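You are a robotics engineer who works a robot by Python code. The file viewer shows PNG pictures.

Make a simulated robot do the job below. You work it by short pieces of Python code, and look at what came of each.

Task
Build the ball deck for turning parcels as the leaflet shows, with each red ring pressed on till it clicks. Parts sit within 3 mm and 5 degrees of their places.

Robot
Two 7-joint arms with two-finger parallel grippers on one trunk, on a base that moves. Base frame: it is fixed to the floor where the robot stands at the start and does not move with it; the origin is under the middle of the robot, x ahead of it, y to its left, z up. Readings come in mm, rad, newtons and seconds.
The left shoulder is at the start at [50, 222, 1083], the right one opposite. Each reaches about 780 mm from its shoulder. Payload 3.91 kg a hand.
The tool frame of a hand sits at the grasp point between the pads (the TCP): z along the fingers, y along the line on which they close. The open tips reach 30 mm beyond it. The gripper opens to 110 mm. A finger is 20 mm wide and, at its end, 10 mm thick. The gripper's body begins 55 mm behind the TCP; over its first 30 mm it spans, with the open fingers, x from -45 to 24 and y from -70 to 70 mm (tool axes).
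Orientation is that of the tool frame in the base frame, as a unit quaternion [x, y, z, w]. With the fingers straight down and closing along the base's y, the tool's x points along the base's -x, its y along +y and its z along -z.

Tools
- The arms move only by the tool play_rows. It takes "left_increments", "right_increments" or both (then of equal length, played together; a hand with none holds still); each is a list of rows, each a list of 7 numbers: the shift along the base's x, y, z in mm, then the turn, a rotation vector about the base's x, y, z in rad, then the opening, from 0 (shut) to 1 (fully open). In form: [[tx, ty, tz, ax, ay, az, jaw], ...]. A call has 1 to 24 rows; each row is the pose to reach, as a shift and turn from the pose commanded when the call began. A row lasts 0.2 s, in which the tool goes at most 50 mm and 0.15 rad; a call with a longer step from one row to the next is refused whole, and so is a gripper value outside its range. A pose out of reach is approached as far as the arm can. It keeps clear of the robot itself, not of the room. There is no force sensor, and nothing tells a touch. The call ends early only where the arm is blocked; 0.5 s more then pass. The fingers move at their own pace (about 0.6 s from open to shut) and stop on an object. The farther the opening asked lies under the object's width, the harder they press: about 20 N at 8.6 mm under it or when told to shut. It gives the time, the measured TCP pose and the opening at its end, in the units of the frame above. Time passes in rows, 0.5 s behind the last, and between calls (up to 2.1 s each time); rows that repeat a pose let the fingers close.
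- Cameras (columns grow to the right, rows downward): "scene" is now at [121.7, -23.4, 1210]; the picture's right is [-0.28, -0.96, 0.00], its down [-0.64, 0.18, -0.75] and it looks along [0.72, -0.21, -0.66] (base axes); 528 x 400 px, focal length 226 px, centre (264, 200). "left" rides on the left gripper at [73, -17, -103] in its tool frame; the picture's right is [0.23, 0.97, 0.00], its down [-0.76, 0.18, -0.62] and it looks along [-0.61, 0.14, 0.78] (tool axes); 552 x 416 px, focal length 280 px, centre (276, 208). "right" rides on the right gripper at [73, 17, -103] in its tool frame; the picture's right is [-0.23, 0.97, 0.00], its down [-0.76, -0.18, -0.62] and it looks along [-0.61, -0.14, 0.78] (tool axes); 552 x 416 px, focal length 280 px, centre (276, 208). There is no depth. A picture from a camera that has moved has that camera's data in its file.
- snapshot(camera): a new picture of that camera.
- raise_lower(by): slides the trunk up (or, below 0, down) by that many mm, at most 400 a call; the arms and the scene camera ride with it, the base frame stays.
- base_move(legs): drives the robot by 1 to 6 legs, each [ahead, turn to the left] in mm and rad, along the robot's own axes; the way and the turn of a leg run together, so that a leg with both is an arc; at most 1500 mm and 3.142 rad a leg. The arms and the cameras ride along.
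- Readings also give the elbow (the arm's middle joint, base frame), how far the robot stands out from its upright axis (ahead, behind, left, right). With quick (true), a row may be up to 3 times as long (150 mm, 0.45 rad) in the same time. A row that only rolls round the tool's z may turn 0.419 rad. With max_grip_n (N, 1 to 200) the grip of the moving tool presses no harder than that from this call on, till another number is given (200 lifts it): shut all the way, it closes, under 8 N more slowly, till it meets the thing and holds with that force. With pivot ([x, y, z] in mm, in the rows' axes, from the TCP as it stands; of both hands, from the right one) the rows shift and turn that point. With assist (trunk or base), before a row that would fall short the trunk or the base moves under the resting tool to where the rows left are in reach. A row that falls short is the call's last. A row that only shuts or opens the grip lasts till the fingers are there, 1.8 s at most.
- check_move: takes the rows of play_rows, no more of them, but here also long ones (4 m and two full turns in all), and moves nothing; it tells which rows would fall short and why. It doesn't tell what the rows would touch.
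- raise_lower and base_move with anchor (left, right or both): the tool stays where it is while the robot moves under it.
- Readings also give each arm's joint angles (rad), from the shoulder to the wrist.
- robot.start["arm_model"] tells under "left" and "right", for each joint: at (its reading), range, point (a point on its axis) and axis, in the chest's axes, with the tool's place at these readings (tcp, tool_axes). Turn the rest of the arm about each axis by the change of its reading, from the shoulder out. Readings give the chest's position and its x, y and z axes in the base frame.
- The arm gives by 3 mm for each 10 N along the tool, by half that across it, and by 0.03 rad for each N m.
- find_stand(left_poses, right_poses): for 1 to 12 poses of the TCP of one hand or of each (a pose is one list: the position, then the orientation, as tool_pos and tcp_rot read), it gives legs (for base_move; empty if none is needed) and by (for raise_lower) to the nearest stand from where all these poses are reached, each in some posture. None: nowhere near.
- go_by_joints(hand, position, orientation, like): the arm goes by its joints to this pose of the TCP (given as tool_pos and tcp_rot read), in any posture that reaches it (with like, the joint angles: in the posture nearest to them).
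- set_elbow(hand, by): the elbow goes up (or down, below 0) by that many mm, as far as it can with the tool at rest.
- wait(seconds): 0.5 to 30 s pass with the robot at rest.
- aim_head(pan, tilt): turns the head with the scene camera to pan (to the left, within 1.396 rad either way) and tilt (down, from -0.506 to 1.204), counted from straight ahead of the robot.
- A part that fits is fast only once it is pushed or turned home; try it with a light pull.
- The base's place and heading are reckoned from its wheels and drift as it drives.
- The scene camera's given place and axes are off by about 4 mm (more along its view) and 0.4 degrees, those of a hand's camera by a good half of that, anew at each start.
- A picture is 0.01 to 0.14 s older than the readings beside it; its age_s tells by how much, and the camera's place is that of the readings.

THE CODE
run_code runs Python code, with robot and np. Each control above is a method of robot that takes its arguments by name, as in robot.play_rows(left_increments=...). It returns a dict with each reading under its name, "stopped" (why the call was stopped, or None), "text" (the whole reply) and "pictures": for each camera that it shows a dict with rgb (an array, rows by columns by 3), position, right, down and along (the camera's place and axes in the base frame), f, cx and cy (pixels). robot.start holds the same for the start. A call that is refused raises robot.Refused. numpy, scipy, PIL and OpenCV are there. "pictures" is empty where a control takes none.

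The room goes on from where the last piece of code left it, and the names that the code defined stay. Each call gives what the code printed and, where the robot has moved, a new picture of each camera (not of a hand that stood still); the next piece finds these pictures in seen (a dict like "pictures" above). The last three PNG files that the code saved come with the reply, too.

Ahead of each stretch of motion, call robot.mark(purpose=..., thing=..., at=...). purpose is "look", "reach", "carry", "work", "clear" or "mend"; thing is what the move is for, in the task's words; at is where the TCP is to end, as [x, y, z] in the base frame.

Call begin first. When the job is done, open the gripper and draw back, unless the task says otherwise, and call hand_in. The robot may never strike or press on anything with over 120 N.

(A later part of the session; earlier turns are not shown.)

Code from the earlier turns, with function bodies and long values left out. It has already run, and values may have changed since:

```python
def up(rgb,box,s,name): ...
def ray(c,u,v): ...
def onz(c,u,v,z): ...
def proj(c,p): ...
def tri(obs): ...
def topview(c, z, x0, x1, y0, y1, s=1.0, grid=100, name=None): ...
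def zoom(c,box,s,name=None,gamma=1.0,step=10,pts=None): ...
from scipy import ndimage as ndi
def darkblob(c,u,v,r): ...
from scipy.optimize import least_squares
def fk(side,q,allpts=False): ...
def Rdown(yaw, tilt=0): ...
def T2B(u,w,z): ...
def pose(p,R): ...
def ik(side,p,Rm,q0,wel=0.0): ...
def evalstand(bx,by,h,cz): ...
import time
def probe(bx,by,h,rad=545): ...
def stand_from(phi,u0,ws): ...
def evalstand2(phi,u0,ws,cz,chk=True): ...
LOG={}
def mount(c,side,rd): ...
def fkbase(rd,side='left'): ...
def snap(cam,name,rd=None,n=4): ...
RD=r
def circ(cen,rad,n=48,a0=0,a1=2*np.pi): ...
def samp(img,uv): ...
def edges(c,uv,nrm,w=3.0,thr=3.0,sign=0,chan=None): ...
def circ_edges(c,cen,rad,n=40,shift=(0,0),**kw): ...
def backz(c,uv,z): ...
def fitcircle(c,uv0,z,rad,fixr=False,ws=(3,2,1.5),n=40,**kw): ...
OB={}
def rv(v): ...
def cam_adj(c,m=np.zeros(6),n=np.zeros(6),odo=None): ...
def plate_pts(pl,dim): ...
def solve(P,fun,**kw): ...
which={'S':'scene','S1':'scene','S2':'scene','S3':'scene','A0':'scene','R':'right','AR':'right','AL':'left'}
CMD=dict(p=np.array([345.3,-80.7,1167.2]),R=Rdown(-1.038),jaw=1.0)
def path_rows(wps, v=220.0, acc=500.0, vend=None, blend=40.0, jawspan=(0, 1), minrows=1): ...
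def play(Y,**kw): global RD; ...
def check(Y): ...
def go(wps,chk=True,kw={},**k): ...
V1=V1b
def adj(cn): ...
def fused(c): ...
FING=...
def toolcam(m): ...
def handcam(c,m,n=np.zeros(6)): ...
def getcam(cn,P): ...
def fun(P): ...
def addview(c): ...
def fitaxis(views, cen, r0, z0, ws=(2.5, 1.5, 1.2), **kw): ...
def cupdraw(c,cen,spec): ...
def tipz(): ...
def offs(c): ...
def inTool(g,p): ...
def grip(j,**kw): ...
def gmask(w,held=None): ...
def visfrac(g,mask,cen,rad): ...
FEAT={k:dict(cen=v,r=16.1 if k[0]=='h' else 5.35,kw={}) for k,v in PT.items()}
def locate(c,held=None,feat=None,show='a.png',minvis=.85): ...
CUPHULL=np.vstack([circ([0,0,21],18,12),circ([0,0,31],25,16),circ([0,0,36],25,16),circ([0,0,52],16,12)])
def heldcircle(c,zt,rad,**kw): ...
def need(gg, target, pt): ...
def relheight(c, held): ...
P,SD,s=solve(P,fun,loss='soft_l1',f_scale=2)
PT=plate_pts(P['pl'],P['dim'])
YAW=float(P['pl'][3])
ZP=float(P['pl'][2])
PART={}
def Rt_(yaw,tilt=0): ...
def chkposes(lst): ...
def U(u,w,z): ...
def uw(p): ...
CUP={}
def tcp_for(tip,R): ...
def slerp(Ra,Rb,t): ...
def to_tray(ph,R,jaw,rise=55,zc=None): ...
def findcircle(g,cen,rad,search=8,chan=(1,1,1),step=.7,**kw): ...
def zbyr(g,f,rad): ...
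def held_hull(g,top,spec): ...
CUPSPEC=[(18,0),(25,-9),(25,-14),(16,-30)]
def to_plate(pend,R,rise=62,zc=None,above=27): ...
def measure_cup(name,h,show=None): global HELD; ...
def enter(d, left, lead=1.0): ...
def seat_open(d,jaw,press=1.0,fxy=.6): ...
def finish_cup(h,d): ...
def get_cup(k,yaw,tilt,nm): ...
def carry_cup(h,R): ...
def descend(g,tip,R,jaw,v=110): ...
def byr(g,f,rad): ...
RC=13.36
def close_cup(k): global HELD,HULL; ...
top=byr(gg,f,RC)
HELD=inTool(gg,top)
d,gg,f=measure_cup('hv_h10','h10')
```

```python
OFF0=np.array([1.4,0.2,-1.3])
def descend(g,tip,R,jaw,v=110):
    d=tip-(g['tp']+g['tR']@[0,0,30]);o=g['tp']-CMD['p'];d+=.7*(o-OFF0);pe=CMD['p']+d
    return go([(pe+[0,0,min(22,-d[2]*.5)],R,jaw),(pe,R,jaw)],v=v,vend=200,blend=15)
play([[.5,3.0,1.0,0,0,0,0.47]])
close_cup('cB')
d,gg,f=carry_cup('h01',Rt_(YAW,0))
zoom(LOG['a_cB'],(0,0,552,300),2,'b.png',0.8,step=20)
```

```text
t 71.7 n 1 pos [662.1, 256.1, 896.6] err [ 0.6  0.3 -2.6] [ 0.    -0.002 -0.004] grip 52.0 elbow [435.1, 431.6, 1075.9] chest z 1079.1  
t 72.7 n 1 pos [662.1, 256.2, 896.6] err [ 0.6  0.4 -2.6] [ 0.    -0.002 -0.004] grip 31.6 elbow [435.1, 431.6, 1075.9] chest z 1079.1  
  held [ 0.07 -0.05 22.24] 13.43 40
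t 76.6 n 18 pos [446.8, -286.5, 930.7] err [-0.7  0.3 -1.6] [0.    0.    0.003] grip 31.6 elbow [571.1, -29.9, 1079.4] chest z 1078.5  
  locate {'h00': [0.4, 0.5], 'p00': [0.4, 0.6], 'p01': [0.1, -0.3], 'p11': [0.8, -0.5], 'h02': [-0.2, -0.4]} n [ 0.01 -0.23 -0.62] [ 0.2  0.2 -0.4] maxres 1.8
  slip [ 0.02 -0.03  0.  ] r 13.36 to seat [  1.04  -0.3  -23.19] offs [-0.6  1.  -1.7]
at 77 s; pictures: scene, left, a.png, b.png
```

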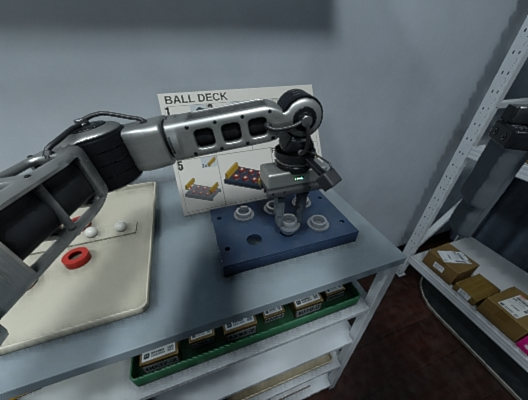

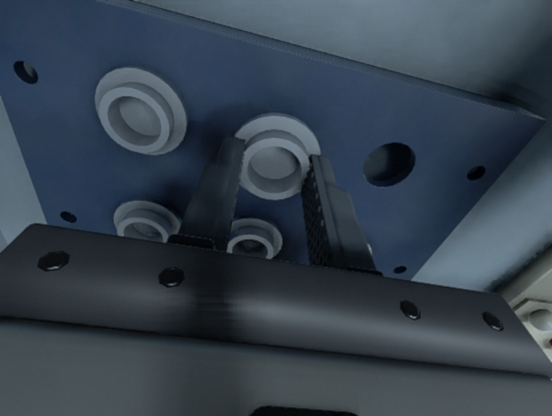

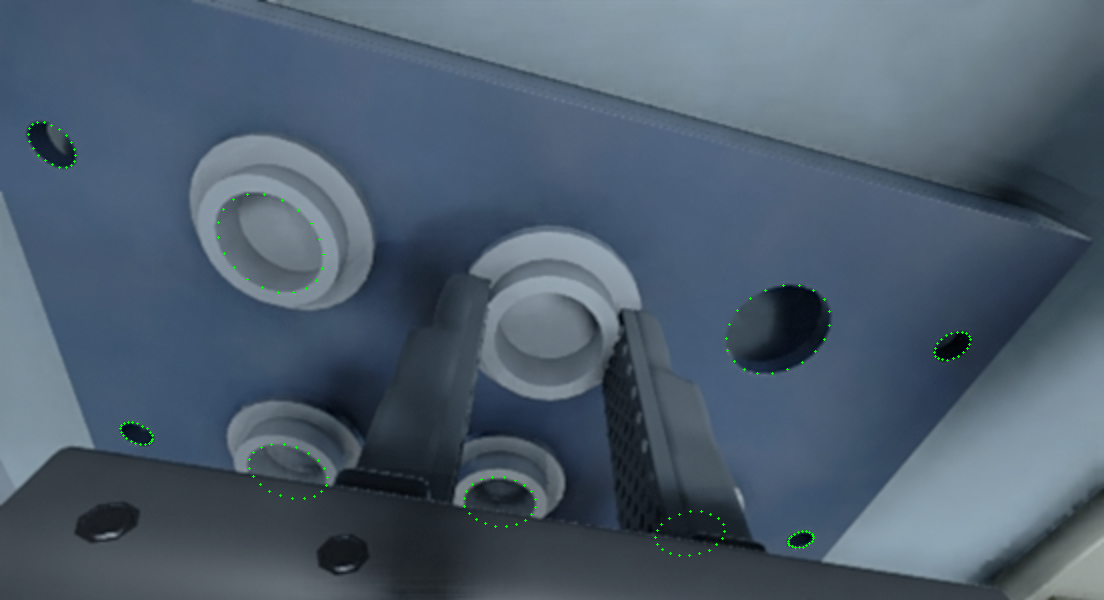

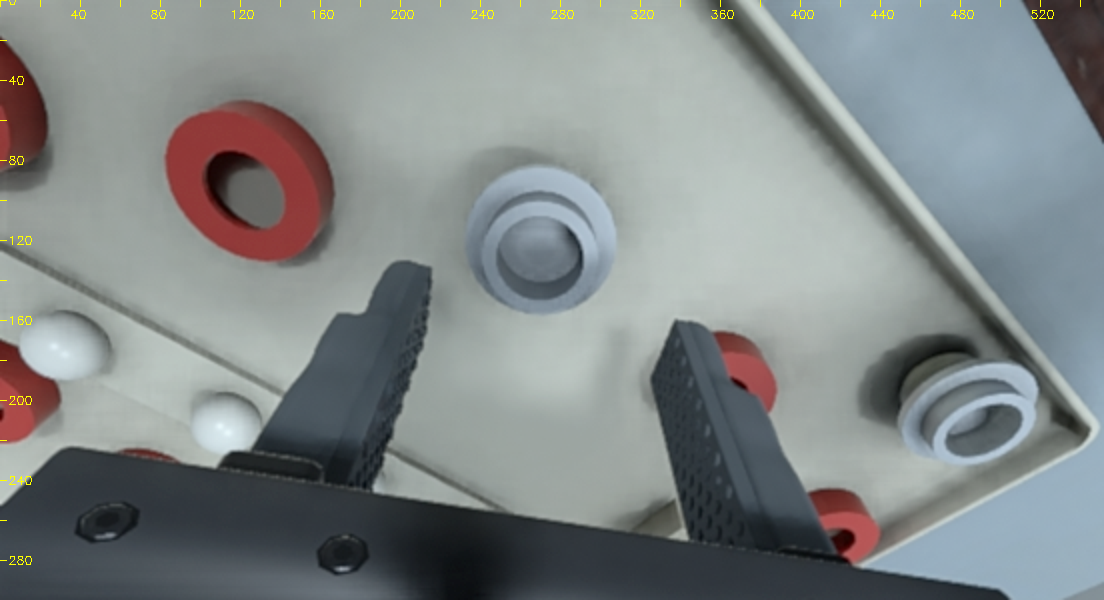

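```python
finish_cup('h01',d)
g=handcam(LOG['a_cB'],P['lm']);f=findcircle(g,PART['cC'],13.3,search=14);print(f['cen']-PART['cC'],f['r'],f['n']);PART['cC']=f['cen']
get_cup('cC',0.75,0,'sixth grey cup')
zoom(LOG['a_cC'],(0,0,552,300),2,'b.png',0.8,step=20)
```

```text
t 77.6 n 3 pos [448.9, -287.3, 919.0] err [ 0.4 -0.2 -0.1] [0.    0.    0.003] grip 31.6 elbow [572.6, -29.7, 1071.3] chest z 1078.5  
  locate {'h00': [0.9, 0.1], 'p00': [0.8, 0.1], 'h02': [0.3, -1.0]} n [-0.18  0.27 -0.76] [ 0.4 -0.1  1.5] maxres 1.2
  slip [ 0.03 -0.03  0.  ] r 13.36 to seat [ -1.44   0.15 -10.86] offs [ 1.1  0.4 -0.7]
t 78.7 n 4 pos [448.0, -284.4, 907.1] err [ 0.4  2.6 -0.1] [ 0.002 -0.     0.003] grip 50.7 elbow [572.7, -26.1, 1068.4] chest z 1078.5  
  locate {'p00': [-0.1, 0.8], 'h02': [-0.5, 0.3]} n [ 0.56 -0.48 -0.37] [-0.2  0.1  1. ] maxres 0.1
  seated h01 [ 0.93  0.93 13.3 ] r 13.37 z by r 13.7
[3.5713 5.0817 0.    ] 13.139053976472132 40
t 83.3 n 20 pos [674.8, 437.7, 939.4] err [ 0.3  1.  -2.5] [ 0.001 -0.002 -0.003] grip 60.3 elbow [390.5, 443.2, 1091.5] chest z 1078.1  
   [ 0.9  1.2 -2.1] [1.52, 2.491, -1.415, 1.538, -1.534, 1.698, -2.307]
  found [-1.1 -0.2  0. ] 13.3 0.11 35
t 84.5 n 4 pos [674.5, 437.6, 897.5] err [ 2.3  1.6 -0.9] [0.004 0.001 0.002] grip 51.3 elbow [386.2, 445.5, 1073.4] chest z 1080.2  
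  at grasp [ 0.4 -0.3 -0.4] 13.38
t 85.5 n 1 pos [674.4, 437.6, 897.5] err [ 2.2  1.6 -0.9] [ 0.001 -0.002  0.005] grip 31.5 elbow [384.2, 444.3, 1073.6] chest z 1080.2  
  held [-0.22 -0.06 22.39] 13.33 32
at 86 s; pictures: scene, left, b.png
```

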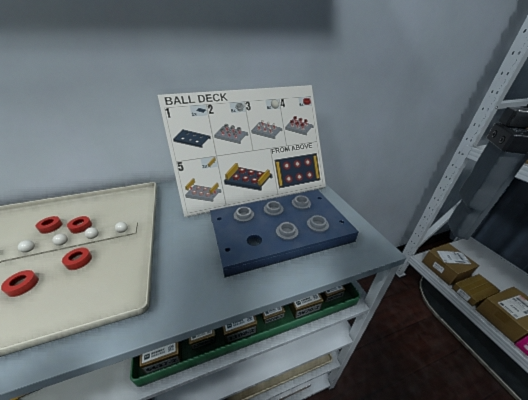

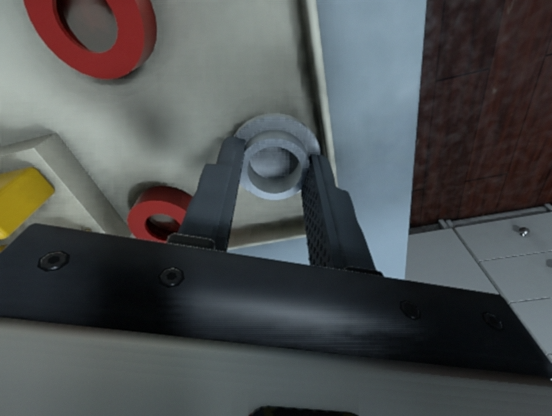

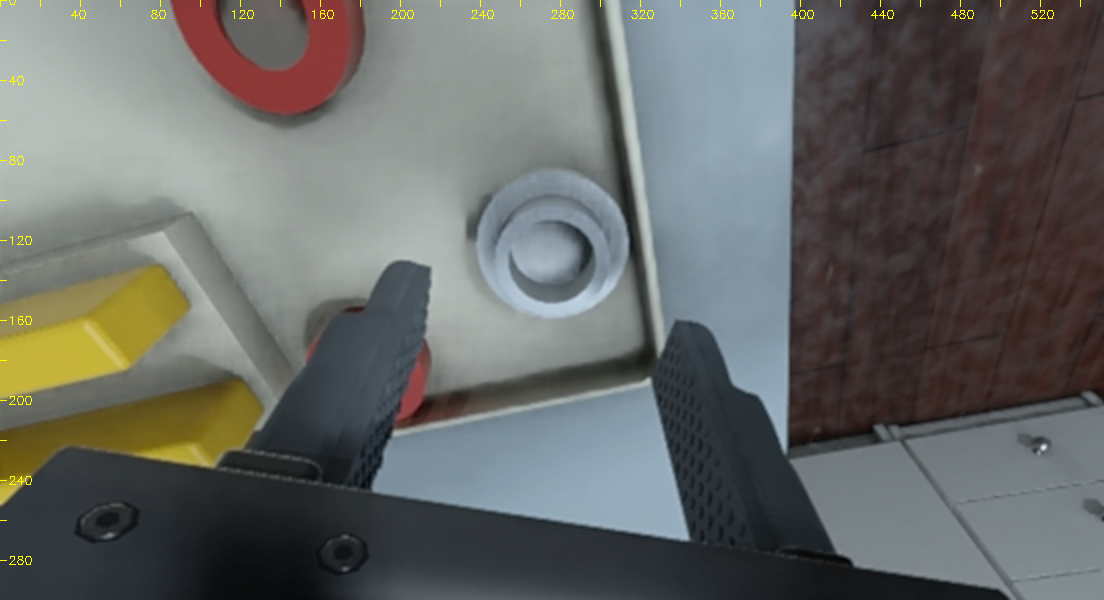

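```python
def via(a,b):
    t=(190-a[1])/(b[1]-a[1]);uu=a[0]+t*(b[0]-a[0])
    if uu>605: return (600,190)
    t=(262-a[1])/(b[1]-a[1])
    if 0.1<t<0.9 and a[0]+t*(b[0]-a[0])<525: return (545,262)
def to_plate(pend,R,rise=62,zc=None,above=27):
    p=CMD['p'].copy();zc=zc or p[2]+rise;vi=via(uw(p),uw(pend))
    w=[([p[0],p[1],p[2]+rise],None,None)];bl=[35]
    if vi: w.append((U(*vi,zc),slerp(CMD['R'],R,.5),None));bl.append(90 if vi[1]==190 else 150)
    w+=[(np.array([pend[0],pend[1],max(zc,pend[2]+above)]),R,None),(pend,R,None)];bl.append(30)
    return go(w,blend=bl,v=235,vend=220)
def to_tray(ph,R,jaw,rise=55,zc=None):
    p=CMD['p'].copy();zc=zc or max(p[2]+rise,ph[2]);vi=via(uw(p),uw(ph))
    w=[([p[0],p[1],p[2]+rise],None,None)];bl=[35]
    if vi: w.append((U(*vi,zc),slerp(CMD['R'],R,.6),jaw));bl.append(90 if vi[1]==190 else 150)
    w.append((ph,R,jaw))
    return go(w,blend=bl,v=235,vend=280)
d,gg,f=carry_cup('h00',Rt_(YAW,0))
```

```text
t 89.8 n 20 pos [473.9, -216.4, 930.0] err [-0.4  0.4 -2.4] [0.003 0.004 0.003] grip 31.5 elbow [606.8, 34.2, 1068.5] chest z 1079.7  
  locate {'p00': [-0.3, 0.7], 'h01': [-0.5, 0.0]} n [ 0.64 -0.46 -0.61] [-0.1 -0.   0.6] maxres 0.5
  slip [0.03 0.02 0.  ] r 13.34 to seat [ -0.72  -0.57 -22.3 ] offs [ 0.6  1.4 -2.6]
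at 90 s; pictures: scene, left, a.png
```

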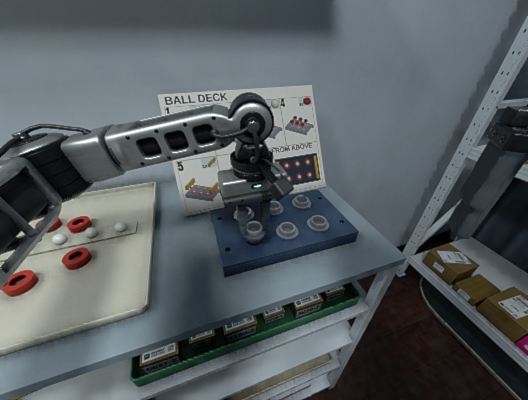

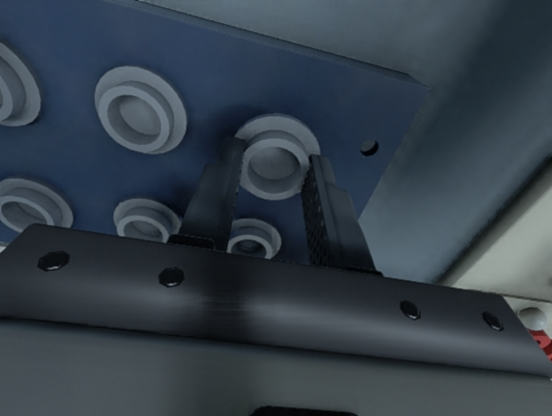

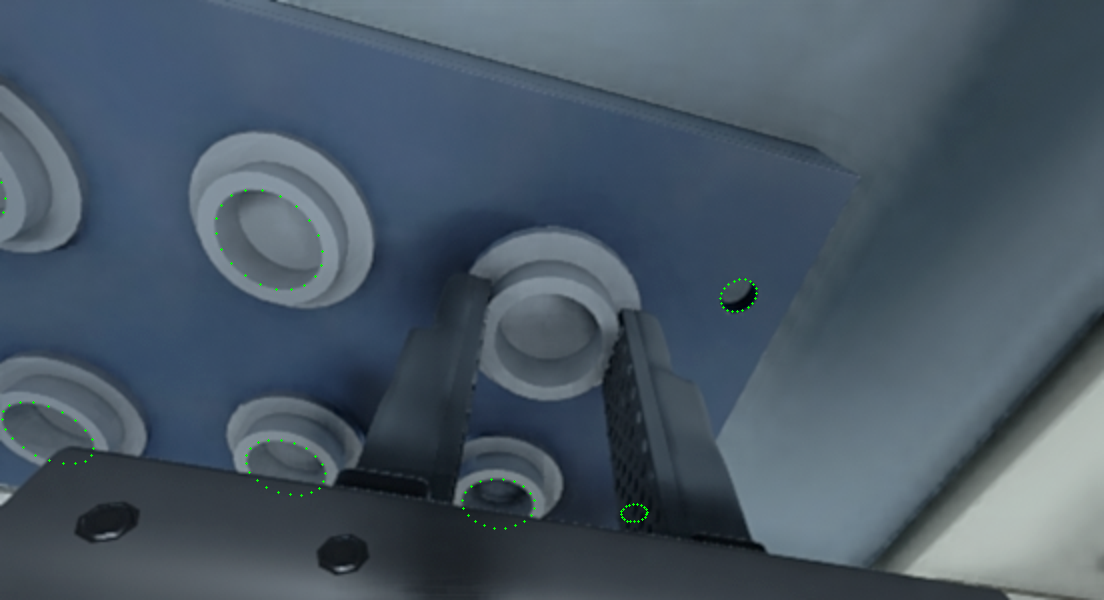

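```python
finish_cup('h00',d)
# refit with all plate views; seated cups are free in x,y and share one height
order=['h11','h12','h02','h10','h01','h00']
views=[('H8',1),('hv_h12',1),('in_h12',1),('st_h12',2),('hv_h02',2),('in_h02',2),('st_h02',3),('hv_h10',3),('in_h10',3),('st_h10',4),('hv_h01',4),('in_h01',4),('st_h01',5),('hv_h00',5),('in_h00',5),('st_h00',6)]
for cn,ns in views:
    c=LOG[cn];addview(c);g=handcam(c,P['lm']);mask=gmask(c['rd']['left_grip_width'],None if cn[:2] in('st','H8') else CUPHULL)
    got=[]
    for k in PT:
        if k in order[:ns]:
            if visfrac(g,mask,CUP[k],13.3)<.8 and not(k==order[ns-1] and cn[:2] in('st','H8')):continue
            f=findcircle(g,CUP[k],13.3,search=2)
            if f['n']>=30 and f['rms']<.3 and abs(f['r']-13.35)<.4: OB[cn,'C'+k]=f;got.append('C'+k)
        else:
            rr=16.1 if k[0]=='h' else 5.35
            if visfrac(g,mask,PT[k],rr)<.8 or (k[0]=='h' and cn[3:]==k):continue
            f=fitcircle(g,proj(g,PT[k]),ZP,rr,ws=(3,2,1.2))
            if f['n']>=30 and f['rms']<.3 and abs(f['r']-rr)<.5: OB[cn,k]=f;got.append(k)
    print(cn,got)
for k in order: P['C'+k]=CUP[k][:2].copy()
P['hc']=[13.5];P['rc']=[13.35,16.1]
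from collections import defaultdict
def fun(P):
    res=[];pts=plate_pts(P['pl'],P['dim'])
    for k in order: pts['C'+k]=np.r_[P['C'+k],P['pl'][2]+P['hc'][0]];res.append((P['C'+k]-pts[k][:2])/1.0)
    for cn,w in which.items():
        c=getcam(cn,P)
        for k,f in OBV[cn].items():
            p=pts[k] if k in pts else P[k]
            res.append((proj(c,p)-f['uv'])/f.get('sd',0.15))
            if w=='left' and k[0] in 'Cch' and 'cz' in f:
                res.append([(f['r']*(c['position'][2]-p[2])/f['cz']-P['rc'][1 if k[0]=='h' else 0])/.06])
        res.append(P[cn]/(np.array([.7,.7,.7,.003,.003,.003]) if w!='left' else np.array([.5,.5,.5,.0012,.0012,.0012])))
    t=toolcam(P['lm']);fg=P['fg']
    for w,sx,sy,u,v in FING: res.append((proj(t,[sx*(10+fg[0]),sy*(w/2+fg[1]),30+fg[2]])-[u,v])/0.4)
    res+=[fg/[.5,.5,.5],P['lm']/[2,2,3,.004,.004,.004,.003],P['scene']/[3,3,5,.006,.006,.006],P['right']/[2,2,3,.004,.004,.004],P['odo']/[10,10,.02]]
    return np.concatenate(res)
OBV=defaultdict(dict)
for (a,k),f in OB.items():
    OBV[a][k]=f
    if a in dict(views): f['cz']=handcam(LOG[a],P['lm'])['position'][2]-f['cen'][2]
t0=time.time();P2,SD,s=solve(P,fun,loss='soft_l1',f_scale=2,max_nfev=15);print(time.time()-t0)
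for k in ['pl','dim','lm','fg','cA','hc','rc']: print(k,P2[k],SD[k])
PT2=plate_pts(P2['pl'],P2['dim'])
for k in order: print(k,P2['C'+k]-PT2[k][:2],SD['C'+k])
print(np.sqrt(np.mean(s.fun**2)),np.abs(s.fun).max())
```

```text
t 90.8 n 3 pos [473.5, -216.8, 917.7] err [-0.1  0.6 -2.4] [0.005 0.003 0.003] grip 31.5 elbow [609.3, 31.2, 1060.1] chest z 1079.7  
  locate {'p00': [0.0, 0.6], 'h01': [-0.3, -0.2]} n [ 0.49 -0.37 -0.79] [-0.1 -0.   0.5] maxres 0.5
  slip [0.03 0.01 0.  ] r 13.34 to seat [ -0.04   0.47 -10.09] offs [ 0.8  0.9 -2.3]
t 91.6 n 3 pos [474.6, -216.6, 907.6] err [ 1.   0.5 -1.4] [0.002 0.002 0.003] grip 50.2 elbow [607.5, 34.8, 1053.8] chest z 1079.7  
  locate {'p00': [0.3, 0.4], 'h01': [0.2, -0.5]} n [ 0.13 -0.12 -0.72] [-0.  -0.  -0.1] maxres 0.4
  seated h00 [-0.43 -0.28 13.3 ] r 13.3 z by r 13.0
H8 ['Ch11', 'h12', 'p10']
hv_h12 ['h10', 'Ch11', 'p11']
in_h12 ['h10', 'Ch11', 'p11']
st_h12 ['h10', 'Ch12']
hv_h02 ['h00', 'h01', 'p01', 'h10', 'Ch12']
in_h02 ['h00', 'h01', 'p01', 'h10']
st_h02 ['h00', 'Ch02', 'p01']
hv_h10 ['Ch11', 'p10']
in_h10 ['Ch11']
st_h10 ['Ch10', 'Ch11']
hv_h01 ['h00', 'Ch02', 'p00', 'p01', 'p11']
in_h01 ['h00', 'Ch02', 'p00']
st_h01 ['Ch01', 'Ch02', 'p00']
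hv_h00 ['Ch01', 'p00']
in_h00 ['Ch01', 'p00']
st_h00 ['Ch00', 'Ch01', 'p00']
16.26423144340515
pl [ 487.05   -301.4517  871.1827   -0.3706] [0.4028 0.1628 0.6898 0.0008]
dim [ 74.9394  83.9704 266.0087  99.9249] [0.0864 0.1018 0.29   0.1208]
lm [-2.573   1.3348  4.701   0.0035 -0.0003  0.0011  0.0039] [0.4258 0.1449 0.7138 0.001  0.0007 0.0007 0.0016]
fg [-0.3977  0.8774 -0.2167] [0.0908 0.2369 0.4769]
cA [581.3488  74.4037 874.8683] [0.7314 0.3117 1.2135]
hc [13.6511] [0.1542]
rc [13.3605 16.0336] [0.0266 0.0308]
h11 [0.0131 0.8522] [0.4279 0.1746]
h12 [ 1.1992 -0.4918] [0.4868 0.2392]
h02 [0.1817 0.0842] [0.4182 0.2205]
h10 [1.1326 0.8446] [0.4669 0.2733]
h01 [0.6341 0.8024] [0.4058 0.1946]
h00 [-0.6651 -0.3355] [0.4091 0.1955]
0.6358129673821745 5.616177155994015
at 92 s; pictures: scene, left
```

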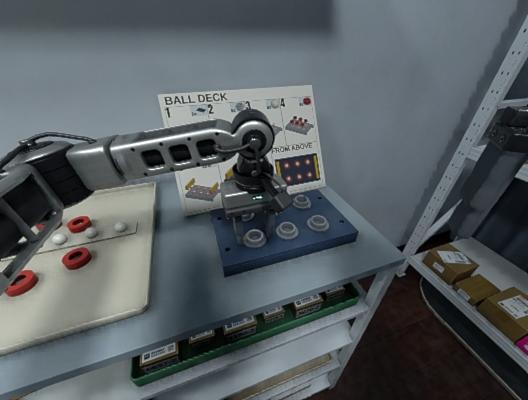

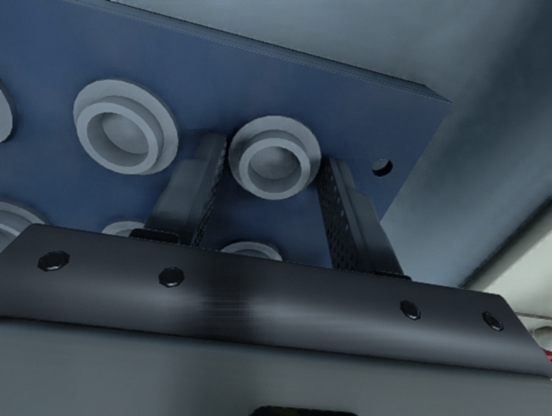

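```python
P=P2;PT=PT2;YAW=float(P['pl'][3]);Rp=rv([0,0,YAW]);ZP=float(P['pl'][2]);HC=float(P['hc'][0])
for k in PT:
    if k in order: CUP[k]=np.r_[P['C'+k],ZP+HC];FEAT[k]=dict(cen=CUP[k],r=13.36,kw=dict(sign=1),sd=.3)
    else: FEAT[k]['cen']=PT[k]
def silh(g,cen,rad,n=48):
    d=cen-g['position'];L=np.linalg.norm(d);d/=L;a=np.cross(d,g['down']);a/=np.linalg.norm(a);b=np.cross(d,a)
    t=np.linspace(0,2*np.pi,n,endpoint=False);th=np.arcsin(rad/L)
    return proj(g,g['position']+100*(d*np.cos(th)+np.sin(th)*(np.outer(np.cos(t),a)+np.outer(np.sin(t),b))))
def fitball(g,cen,rad,search=6,mask=None,ws=(2.5,1.5,1.2)):
    cen=np.array(cen,float);img=ndi.gaussian_filter(g['img'],(.8,.8,0));uv=silh(g,cen,rad);c0=uv.mean(0);nr=(uv-c0)/np.linalg.norm(uv-c0,axis=1)[:,None]
    px=search*g['f']/np.linalg.norm(cen-g['position']);ds=np.arange(-px,px+.01,.7);S_=np.stack(np.meshgrid(ds,ds),-1).reshape(-1,2)
    q=uv[None]+S_[:,None,:];df=samp(img,q+1.2*nr)-samp(img,q-1.2*nr);sc=np.tanh(np.linalg.norm(df,axis=-1)/14)
    if mask is not None: sc=sc*~mask[np.clip(q[...,1].astype(int),0,415),np.clip(q[...,0].astype(int),0,551)]
    sh=S_[np.argmax(sc.mean(1))];L=np.linalg.norm(cen-g['position']);cen=g['position']+L*ray(g,*(proj(g,cen)+sh));rr=rad
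    for w in ws:
        uv=silh(g,cen,rr);t=np.roll(uv,-1,0)-np.roll(uv,1,0);nr=np.c_[t[:,1],-t[:,0]];nr/=np.linalg.norm(nr,axis=1)[:,None]
        e,ok,b=edges(g,uv,nr,w=w,thr=2)
        if mask is not None: ok&=~mask[np.clip(uv[:,1].astype(int),0,415),np.clip(uv[:,0].astype(int),0,551)]
        D=np.array([ray(g,*x) for x in e[ok]])
        fn=lambda x:np.r_[(np.arccos(np.clip(D@ray(g,x[0],x[1]),-1,1))-np.arcsin(x[2]/L))*g['f'],(x[2]-rad)*.3]
        s=least_squares(fn,[*proj(g,cen),rr],loss='soft_l1',f_scale=.25);cen=g['position']+L*ray(g,*s.x[:2]);rr=s.x[2]
    good=np.abs(s.fun[:-1])<.8
    return dict(cen=cen,r=rr,uv=s.x[:2],e=e[ok][good],n=int(good.sum()),rms=float(np.sqrt(np.mean(s.fun[:-1][good]**2))))
for k,vs in {'b1':['V1','AL','A0','hv_h10'],'b2':['V1','AL','A0'],'b3':['AL','A0','a_cB'],'b4':['A0','a_cB','b_cB'],'b6':['V1']}.items():
    o=[];fs=[]
    for cn in vs:
        g=getcam(cn,P) if cn in which else handcam(LOG[cn],P['lm'])
        uv=proj(g,PART[k])
        if not(8<uv[0]<544):continue
        f=fitball(g,PART[k],12.3,mask=gmask(g['rd']['left_grip_width']) if cn!='A0' else None);o.append((g,*f['uv']));fs.append((g,f))
    if len(o)>1:
        p,e=tri(o);print(k,p.round(1),(p-PART[k]).round(1),e,[(round(f['r']*np.linalg.norm(p-g['position'])/np.linalg.norm(f['cen']-g['position']),2),f['n']) for g,f in fs])
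zoom(LOG['a_cB'],(0,140,160,240),7,'a.png',1.0)
zoom(V1,(265,215,400,275),8,'b.png',1.0)
```

```text
b1 [678.9 -13.2 886.8] [-34.3  -1.   27. ] [array([2. , 4.2]), array([-2.7, -3.1]), array([ 0.6, -0.8])] [(np.float64(9.76), 35), (np.float64(9.66), 48), (np.float64(9.36), 48)]
b2 [718.1  42.7 870.6] [-16.3  -1.3  10.8] [array([-1.4,  3.5]), array([-1.5, -2.7]), array([-0.9,  0.1])] [(np.float64(11.32), 24), (np.float64(10.13), 48), (np.float64(12.32), 42)]
b3 [759.1 100.3 856.5] [ 3.6  0.4 -3.4] [array([-0.1,  0.9]), array([-0.5, -0.1]), array([ 1.3, -2. ])] [(np.float64(11.83), 42), (np.float64(12.34), 40), (np.float64(11.8), 48)]
Traceback (most recent call last):
  File "code54", line 31, in <module>
    f=fitball(g,PART[k],12.3,mask=gmask(g['rd']['left_grip_width']) if cn!='A0' else None);o.append((g,*f['uv']));fs.append((g,f))
  File "code54", line 22, in fitball
    s=least_squares(fn,[*proj(g,cen),rr],loss='soft_l1',f_scale=.25);cen=g['position']+L*ray(g,*s.x[:2]);rr=s.x[2]
  File "code54", line 21, in <lambda>
    fn=lambda x:np.r_[(np.arccos(np.clip(D@ray(g,x[0],x[1]),-1,1))-np.arcsin(x[2]/L))*g['f'],(x[2]-rad)*.3]
                                         ~^~~~~~~~~~~~~~~~~
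ValueError: matmul: Input operand 1 has a mismatch in its core dimension 0, with gufunc signature (n?,k),(k,m?)->(n?,m?) (size 3 is different from 0)
at 92 s; pictures: none, as the robot has not moved
```

```python
def fitball(g,cen,rad,search=6,mask=None,ws=(2,1.5,1.2),chan=(-.55,0,.83)):
    ch=np.array(chan,float)
    cen=np.array(cen,float);img=ndi.gaussian_filter(g['img'],(.8,.8,0));uv=silh(g,cen,rad);c0=uv.mean(0);nr=(uv-c0)/np.linalg.norm(uv-c0,axis=1)[:,None]
    px=search*g['f']/np.linalg.norm(cen-g['position']);ds=np.arange(-px,px+.01,.7);S_=np.stack(np.meshgrid(ds,ds),-1).reshape(-1,2)
    q=uv[None]+S_[:,None,:];df=samp(img,q-1.5*nr)-samp(img,q+1.5*nr);sc=np.tanh(df@ch/10)
    if mask is not None: sc=sc*~mask[np.clip(q[...,1].astype(int),0,415),np.clip(q[...,0].astype(int),0,551)]
    sh=S_[np.argmax(sc.mean(1))];L=np.linalg.norm(cen-g['position']);cen=g['position']+L*ray(g,*(proj(g,cen)+sh));rr=rad
    for w in ws:
        uv=silh(g,cen,rr);t=np.roll(uv,-1,0)-np.roll(uv,1,0);nr=np.c_[t[:,1],-t[:,0]];nr/=np.linalg.norm(nr,axis=1)[:,None]
        if np.mean(np.sum(nr*(uv-uv.mean(0)),1))<0: nr=-nr
        e,ok,b=edges(g,uv,nr,w=w,thr=1,chan=-ch)
        if mask is not None: ok&=~mask[np.clip(uv[:,1].astype(int),0,415),np.clip(uv[:,0].astype(int),0,551)]
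        if ok.sum()<8: return None
        D=np.array([ray(g,*x) for x in e[ok]])
        fn=lambda x:np.r_[(np.arccos(np.clip(D@ray(g,x[0],x[1]),-1,1))-np.arcsin(x[2]/L))*g['f'],(x[2]-rad)*.3]
        s=least_squares(fn,[*proj(g,cen),rr],loss='soft_l1',f_scale=.25);cen=g['position']+L*ray(g,*s.x[:2]);rr=s.x[2]
    good=np.abs(s.fun[:-1])<.8
    return dict(cen=cen,r=rr,uv=s.x[:2],e=e[ok][good],n=int(good.sum()),rms=float(np.sqrt(np.mean(s.fun[:-1][good]**2))))
EE=defaultdict(list)
for k,vs in {'b1':['V1','AL','A0'],'b2':['V1','AL','A0'],'b3':['AL','A0','a_cB'],'b4':['A0','a_cB'],'b6':['V1']}.items():
    o=[];fs=[]
    for cn in vs:
        g=getcam(cn,P) if cn in which else handcam(LOG[cn],P['lm'])
        f=fitball(g,PART[k],12.3,search=9,mask=gmask(g['rd']['left_grip_width']) if cn!='A0' else None)
        if f: o.append((g,*f['uv']));fs.append((g,f));EE[cn].append(f['e'])
    if len(o)>1:
        p,e=tri(o);print(k,p.round(1),(p-PART[k]).round(1),e,[(round(f['r']*np.linalg.norm(p-g['position'])/np.linalg.norm(f['cen']-g['position']),2),f['n']) for g,f in fs])
    print('   on z',[backz(g,f['uv'],859.)[0].round(1) for g,f in fs])
zoom(LOG['a_cB'],(0,140,160,240),7,'a.png',1.0,pts=np.vstack(EE['a_cB']))
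zoom(V1,(265,215,400,275),8,'b.png',1.0,pts=np.vstack(EE['V1']))
```

```text
b1 [717.5 -11.4 858.5] [ 4.3  0.8 -1.4] [array([-0.4,  0.1]), array([ 0.4, -0.2]), array([0. , 0.1])] [(np.float64(10.11), 31), (np.float64(10.7), 48), (np.float64(10.32), 48)]
   on z [array([716.7, -10.8, 859. ]), array([716.8, -12. , 859. ]), array([717. , -11.4, 859. ])]
b2 [735.7  44.7 861.5] [1.4 0.7 1.7] [array([0.1, 0.7]), array([-0.1, -0.5]), array([0.2, 0. ])] [(np.float64(10.14), 35), (np.float64(11.27), 35), (np.float64(10.09), 48)]
   on z [array([737. ,  45.1, 859. ]), array([739.6,  44.9, 859. ]), array([739.8,  45.4, 859. ])]
b3 [759.3 100.7 858.6] [ 3.8  0.9 -1.3] [array([0.1, 0.1]), array([0., 0.]), array([ 0.1, -0.2])] [(np.float64(10.34), 48), (np.float64(10.09), 48), (np.float64(11.8), 48)]
   on z [array([758.6, 100.5, 859. ]), array([758.7, 100.6, 859. ]), array([759.1, 101. , 859. ])]
b4 [781.  156.8 858.3] [ 4.5  1.8 -1.5] [array([ 0. , -0.1]), array([ 0.2, -0.2])] [(np.float64(10.35), 48), (np.float64(11.29), 10)]
   on z [array([779.5, 156.5, 859. ]), array([780.5, 157. , 859. ])]
   on z [array([807.1, 263.4, 859. ])]
at 92 s; pictures: a.png, b.png
```

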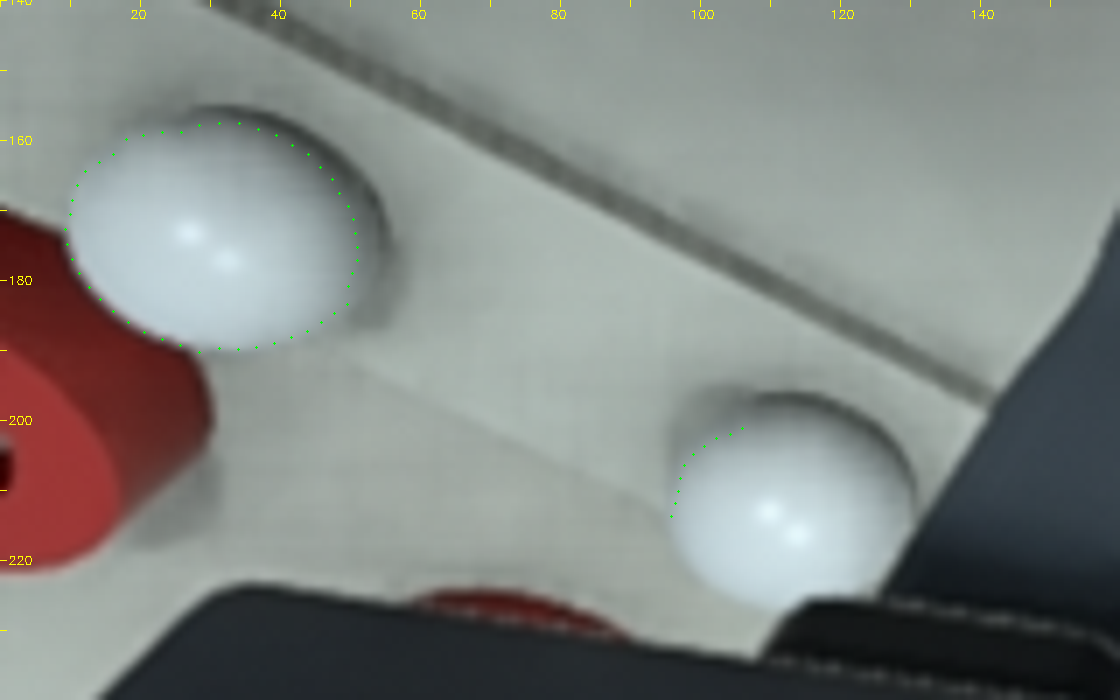

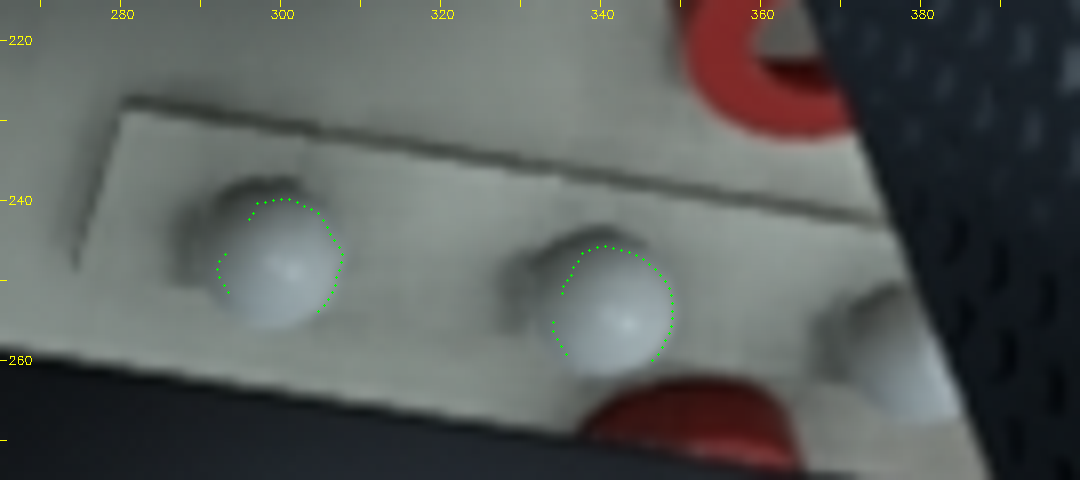

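```python
ZB=858.0;RB=12.7
for i in range(6): PART['b%d'%(i+1)]=np.array([714.3+21.5*i,-11.5+56*i,ZB])
def fitball(g,cen,rad,search=4,mask=None,ws=(1.5,1.2,1.0),fix=3.):
    cen=np.array(cen,float);img=ndi.gaussian_filter(g['img'],(.7,.7,0));uv=silh(g,cen,rad);c0=uv.mean(0);nr=(uv-c0)/np.linalg.norm(uv-c0,axis=1)[:,None]
    px=search*g['f']/np.linalg.norm(cen-g['position']);ds=np.arange(-px,px+.01,.5);S_=np.stack(np.meshgrid(ds,ds),-1).reshape(-1,2)
    q=uv[None]+S_[:,None,:];a,b,c_,d_=[samp(img,q+o*nr) for o in(-3,-1,1,3)]
    sc=np.tanh(np.maximum(np.linalg.norm(b-c_,axis=-1)-.5*np.linalg.norm(a-b,axis=-1)-.5*np.linalg.norm(c_-d_,axis=-1),0)/8)
    if mask is not None: sc=sc*~mask[np.clip(q[...,1].astype(int),0,415),np.clip(q[...,0].astype(int),0,551)]
    sh=S_[np.argmax(sc.mean(1))];L=np.linalg.norm(cen-g['position']);cen=g['position']+L*ray(g,*(proj(g,cen)+sh));rr=rad
    for w in ws:
        uv=silh(g,cen,rr);t=np.roll(uv,-1,0)-np.roll(uv,1,0);nr=np.c_[t[:,1],-t[:,0]];nr/=np.linalg.norm(nr,axis=1)[:,None]
        e,ok,b=edges(g,uv,nr,w=w,thr=2)
        if mask is not None: ok&=~mask[np.clip(uv[:,1].astype(int),0,415),np.clip(uv[:,0].astype(int),0,551)]
        if ok.sum()<8: return None
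        D=np.array([ray(g,*x) for x in e[ok]])
        fn=lambda x:np.r_[(np.arccos(np.clip(D@ray(g,x[0],x[1]),-1,1))-np.arcsin(x[2]/L))*g['f'],(x[2]-rad)*fix]
        s=least_squares(fn,[*proj(g,cen),rr],loss='soft_l1',f_scale=.25);cen=g['position']+L*ray(g,*s.x[:2]);rr=s.x[2]
    good=np.abs(s.fun[:-1])<.8
    return dict(cen=cen,r=rr,uv=s.x[:2],e=e[ok][good],n=int(good.sum()),rms=float(np.sqrt(np.mean(s.fun[:-1][good]**2))))
def hover_ball(k,yaw,nm,rise=50):
    R=Rt_(yaw);tcp=PART[k]+[0,0,26]
    robot.mark(purpose="reach",thing=nm,at=tcp.tolist())
    r=to_tray(tcp+[0,0,42]-OFF0,R,0.46,rise=rise)
    K=snap('left','a_'+k,r);g=handcam(K,P['lm']);f=fitball(g,PART[k],RB,search=5,fix=.3);p=backz(g,f['uv'],ZB)[0]
    print('  ',offs(K).round(1),'found',(p-PART[k]).round(1),'r',round(f['r']*np.linalg.norm(p-g['position'])/np.linalg.norm(f['cen']-g['position']),2),f['n'],round(f['rms'],2))
    return K,g,f,p
K,g,f,p=hover_ball('b1',YAW,'first ball')
zoom(K,(200,60,440,200),5,'a.png',1.0,pts=f['e'])
```

```text
t 94.3 n 11 pos [715.7, -11.7, 925.2] err [ 2.8 -0.  -2.1] [0.003 0.004 0.003] grip 50.2 elbow [615.5, 253.6, 1072.2] chest z 1079.7  
   [ 2.8  0.5 -1.4] found [3.7 1.1 0. ] r 12.67 33 0.36
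at 94 s; pictures: scene, left, a.png
```

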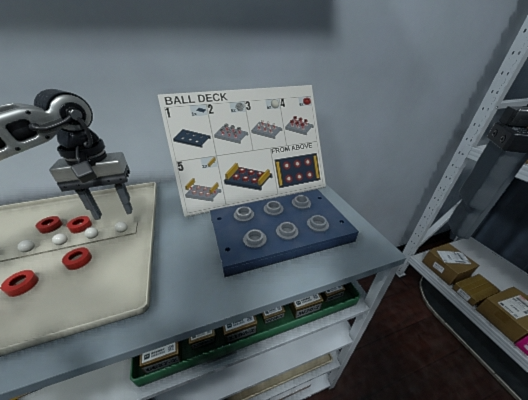

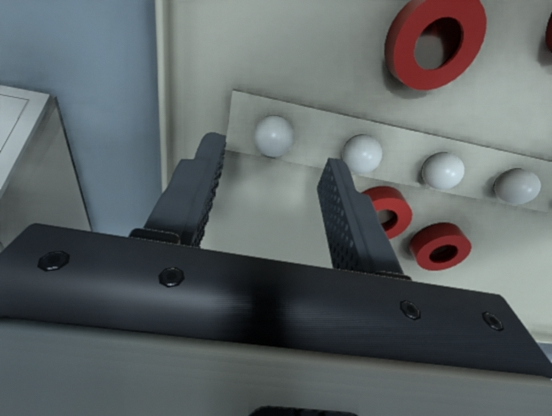

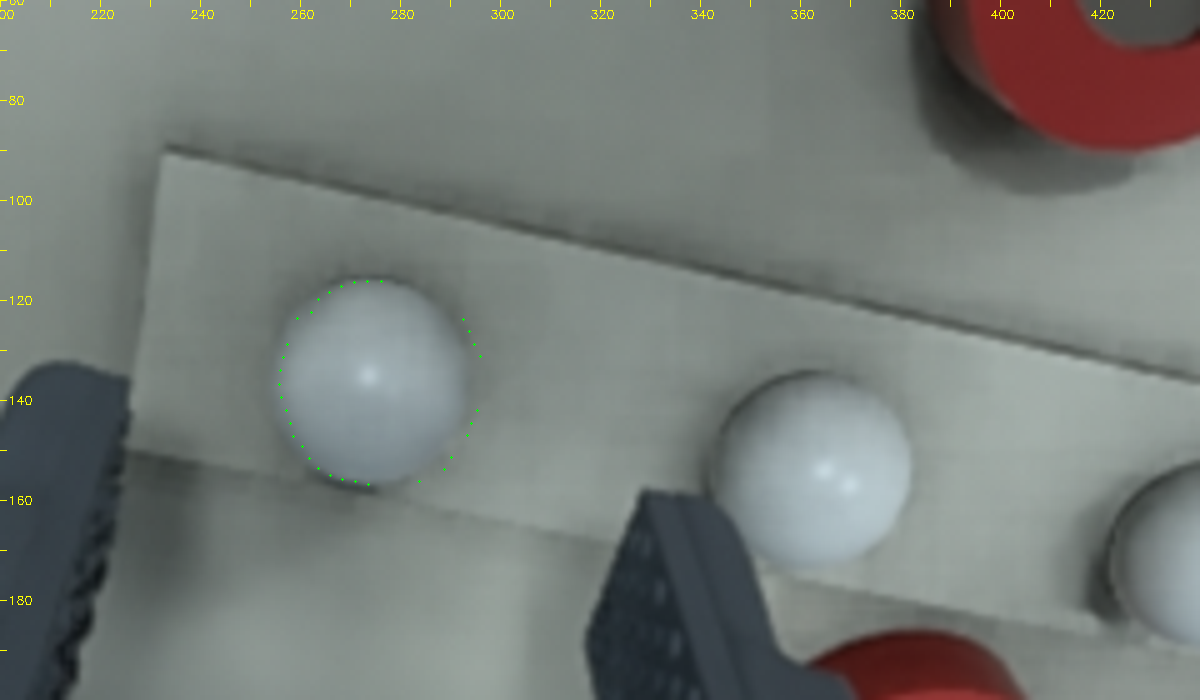

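```python
mask=gmask(50);es=[];ps={}
for k,uv in [('b1',(274.3,136)),('b2',(362,154)),('b3',(442.5,171)),('b4',(517,186))]:
    c0=backz(g,uv,ZB)[0];f=fitball(g,c0,RB,search=1.2,fix=.3,mask=mask);p=backz(g,f['uv'],ZB)[0];es.append(f['e']);ps[k]=f
    print(k,p.round(1),uw(p).round(1),'r',round(f['r']*np.linalg.norm(p-g['position'])/np.linalg.norm(f['cen']-g['position']),2),f['n'],round(f['rms'],2))
g2=handcam(LOG['a_cB'],P['lm'])
for k,uv in [('b3',(32.5,172.5)),('b4',(113,212))]:
    f=fitball(g2,backz(g2,uv,ZB)[0],RB,search=1.2,fix=.3);print(k,backz(g2,f['uv'],ZB),f['r'],f['n'],tri([(g,*ps[k]['uv']),(g2,*f['uv'])]))
zoom(K,(240,100,552,215),4,'a.png',1.0,pts=np.vstack(es))
```

```text
b1 [718.2 -10.5 858. ] [673.2 250.4 858. ] r 12.56 37 0.43
b2 [737.7  43.1 858. ] [672.  307.4 858. ] r 12.74 27 0.28
b3 [758.3  98.3 858. ] [671.2 366.3 858. ] r 12.69 43 0.29
b4 [779.2 153.7 858. ] [670.6 425.5 858. ] r 12.66 44 0.28
b3 [[758.0868 101.4894 858.    ]] 12.812716347668864 43 (array([760.0085,  99.7723, 855.6912]), [array([0. , 0.2]), array([ 0. , -0.2])])
b4 [[778.909  158.1735 858.    ]] 12.703623174802194 39 (array([781.9427, 156.7752, 854.7962]), [array([0.1, 0.2]), array([ 0. , -0.2])])
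at 94 s; pictures: a.png
```

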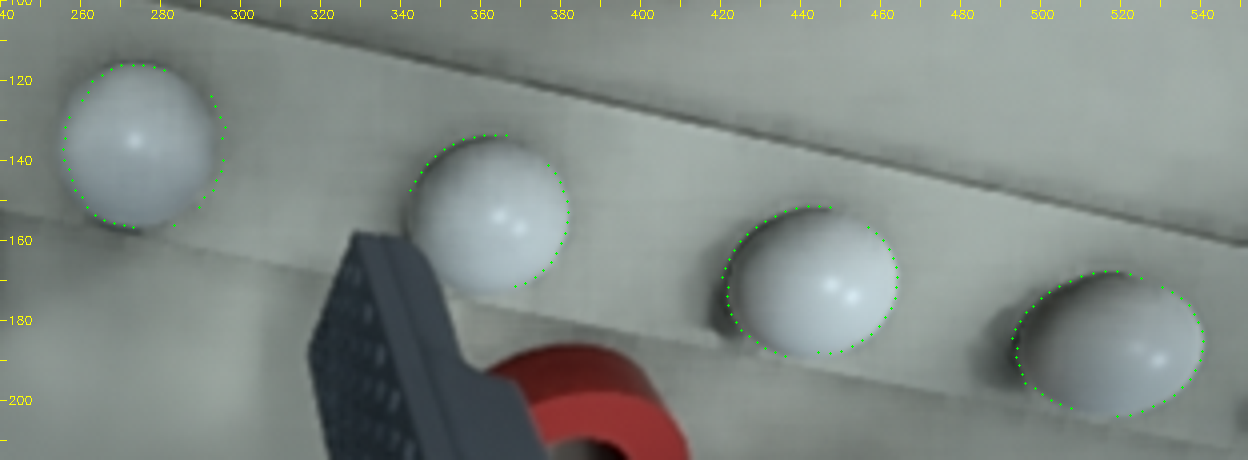

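```python
ZB=855.5;RB=12.8
q=np.array([backz(g,ps[k]['uv'],ZB)[0] for k in('b2','b3','b4')]);st=(q[2]-q[0])/2;print(st,np.linalg.norm(st));st*=60/np.linalg.norm(st)
for i in range(6): PART['b%d'%(i+1)]=q.mean(0)+st*(i-2)
print([PART['b%d'%(i+1)].round(1) for i in range(6)])
def descend_close(g,tip,jaw,jclose,v=110):
    d=tip-(g['tp']+g['tR']@[0,0,30]);o=g['tp']-CMD['p'];d+=.7*(o-OFF0);pe=CMD['p']+d
    Y=path_rows([(pe+[0,0,min(22,-d[2]*.5)],None,jaw),(pe,None,jaw)],v=v,vend=200,blend=15)
    Y=np.vstack([Y,Y[-1]]);Y[-1,6]=jclose
    return play(Y)
r=descend_close(g,PART['b1']+[0,0,-4],0.38,0.15)
K=snap('left','cl_b1',r);g=handcam(K,P['lm']);print(g['tp']-PART['b1'])
f=fitball(g,g['tp']+[0,0,-26],RB,search=3,mask=gmask(r['left_grip_width']+3),fix=.3);print(inTool(g,backz(g,f['uv'],ZB)[0]),f['r'],f['n'])
zoom(K,(215,110,335,210),9,'a.png',1.0,pts=f['e'])
```

```text
[21.0284 56.1326  0.    ] 59.942100599279
[array([718. , -12.5, 855.5]), array([739.1,  43.7, 855.5]), array([760.1,  99.9, 855.5]), array([781.1, 156. , 855.5]), array([802.2, 212.2, 855.5]), array([823.2, 268.4, 855.5])]
t 96.2 n 5 pos [717.8, -12.8, 881.4] err [ 1.5  0.1 -1.4] [0.005 0.003 0.003] grip 23.6 elbow [615.6, 255.4, 1071.5] chest z 1079.7  
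[-0.025  -0.3059 25.5356]
[-1.049  -0.3568 25.5298] 12.669591795351286 28
at 96 s; pictures: scene, left, a.png
```

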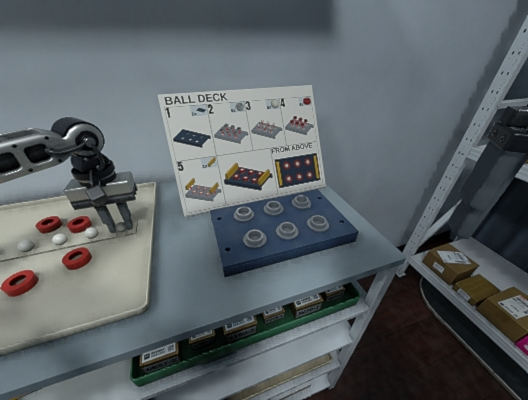

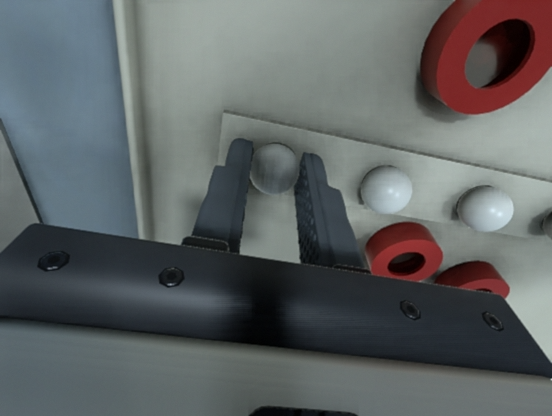

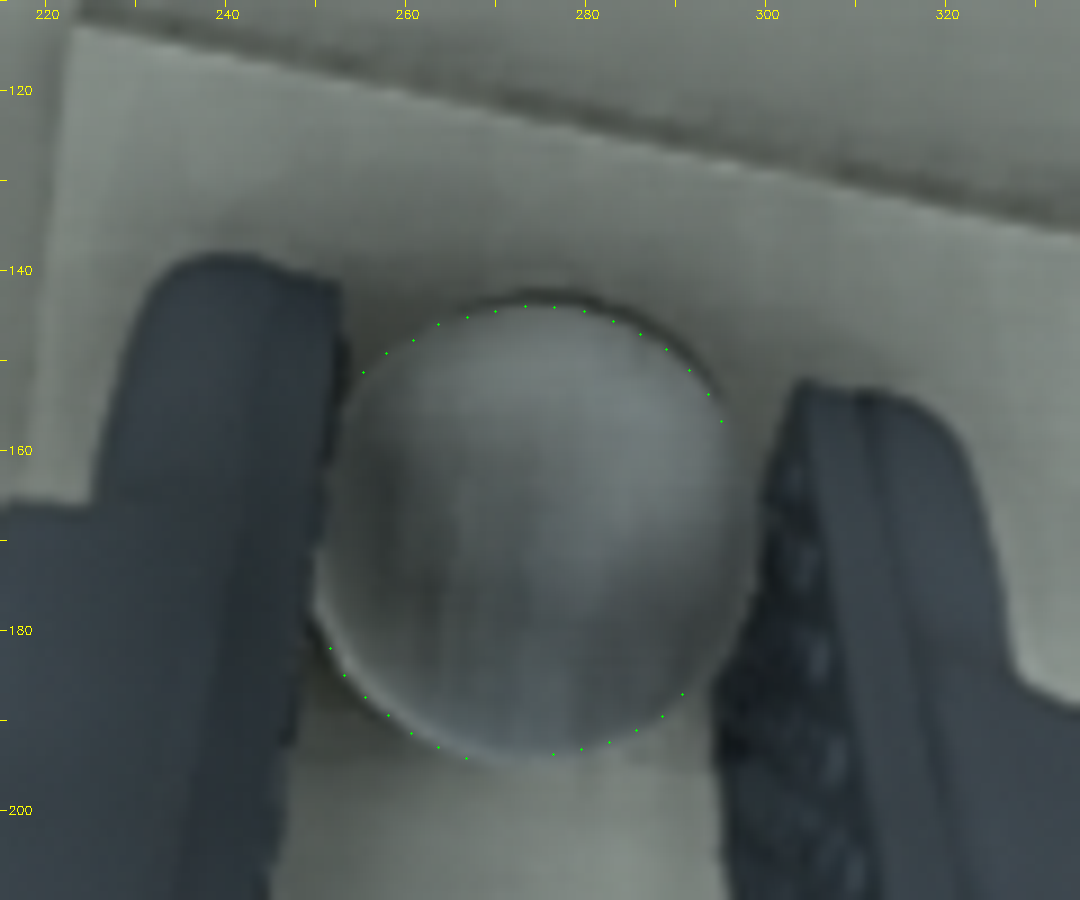

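```python
OFFP=np.array([.5,.6,-1.6])
BALLHULL=np.vstack([circ([0,0,z],rr,12) for z,rr in[(13,6),(20,13),(31,13),(38,6)]])
def carry_ball(h,hb):
    R=Rt_(YAW);pend=CUP[h]+[0,0,12]-R.apply(hb)
    robot.mark(purpose="carry",thing="ball, into its cup",at=(CUP[h]+[0,0,31.5]).tolist())
    r=to_plate(pend-OFFP,R,rise=68,above=25)
    K=snap('left','hb_'+h,r);gg=locate(K,BALLHULL,feat={k:v for k,v in FEAT.items() if k!=h},show=None)
    c0=gg['tp']+gg['tR']@hb;f=fitball(gg,c0,RB,search=2.5,mask=gmask(r['left_grip_width']+2),fix=.3);pb=backz(gg,f['uv'],c0[2])[0]
    d=CUP[h]-pb;d[2]=CUP[h][2]+31.5-gg['tp'][2];print('  ball in tool',inTool(gg,pb).round(1),round(f['r'],2),f['n'],'go',d.round(1),offs(K).round(1))
    return K,gg,f,d
def drop_ball(h,d):
    assert np.hypot(*d[:2])<4 and 20<RD['left_grip_width']<27
    p=CMD['p'].copy()
    Y=path_rows([(p+[d[0],d[1],d[2]*.5],None,None),(p+d,None,None)],v=30,acc=150,blend=2)
    Y=np.vstack([Y,Y[-1]]);Y[-1,6]=0.36
    r=play(Y);K=snap('left','db_'+h,r);FEAT.pop(h,None);return K
K,gg,f,d=carry_ball('h12',np.array([-.8,0,25.5]))
zoom(K,(215,100,335,210),9,'a.png',1.0,pts=np.vstack([f['e'],proj(gg,circ(CUP['h12'],13.36,30)),proj(gg,circ(CUP['h12'],17.5,30))]))
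```

```text
t 99.5 n 15 pos [500.1, -386.9, 923.5] err [ 1.1  0.4 -0.4] [0.003 0.004 0.004] grip 23.6 elbow [493.9, -101.2, 1083.5] chest z 1079.8  
  locate {'p11': [0.6, 0.5], 'h11': [0.4, 0.6], 'h10': [0.1, 0.1]} n [-0.61 -0.53  0.18] [ 0.8 -0.2 -1.1] maxres 1.3
  ball in tool [-1.4  0.5 25.5] 12.68 29 go [-1.1  0.1 -7.3] [ 1.5  0.7 -0.4]
at 100 s; pictures: scene, left, a.png
```

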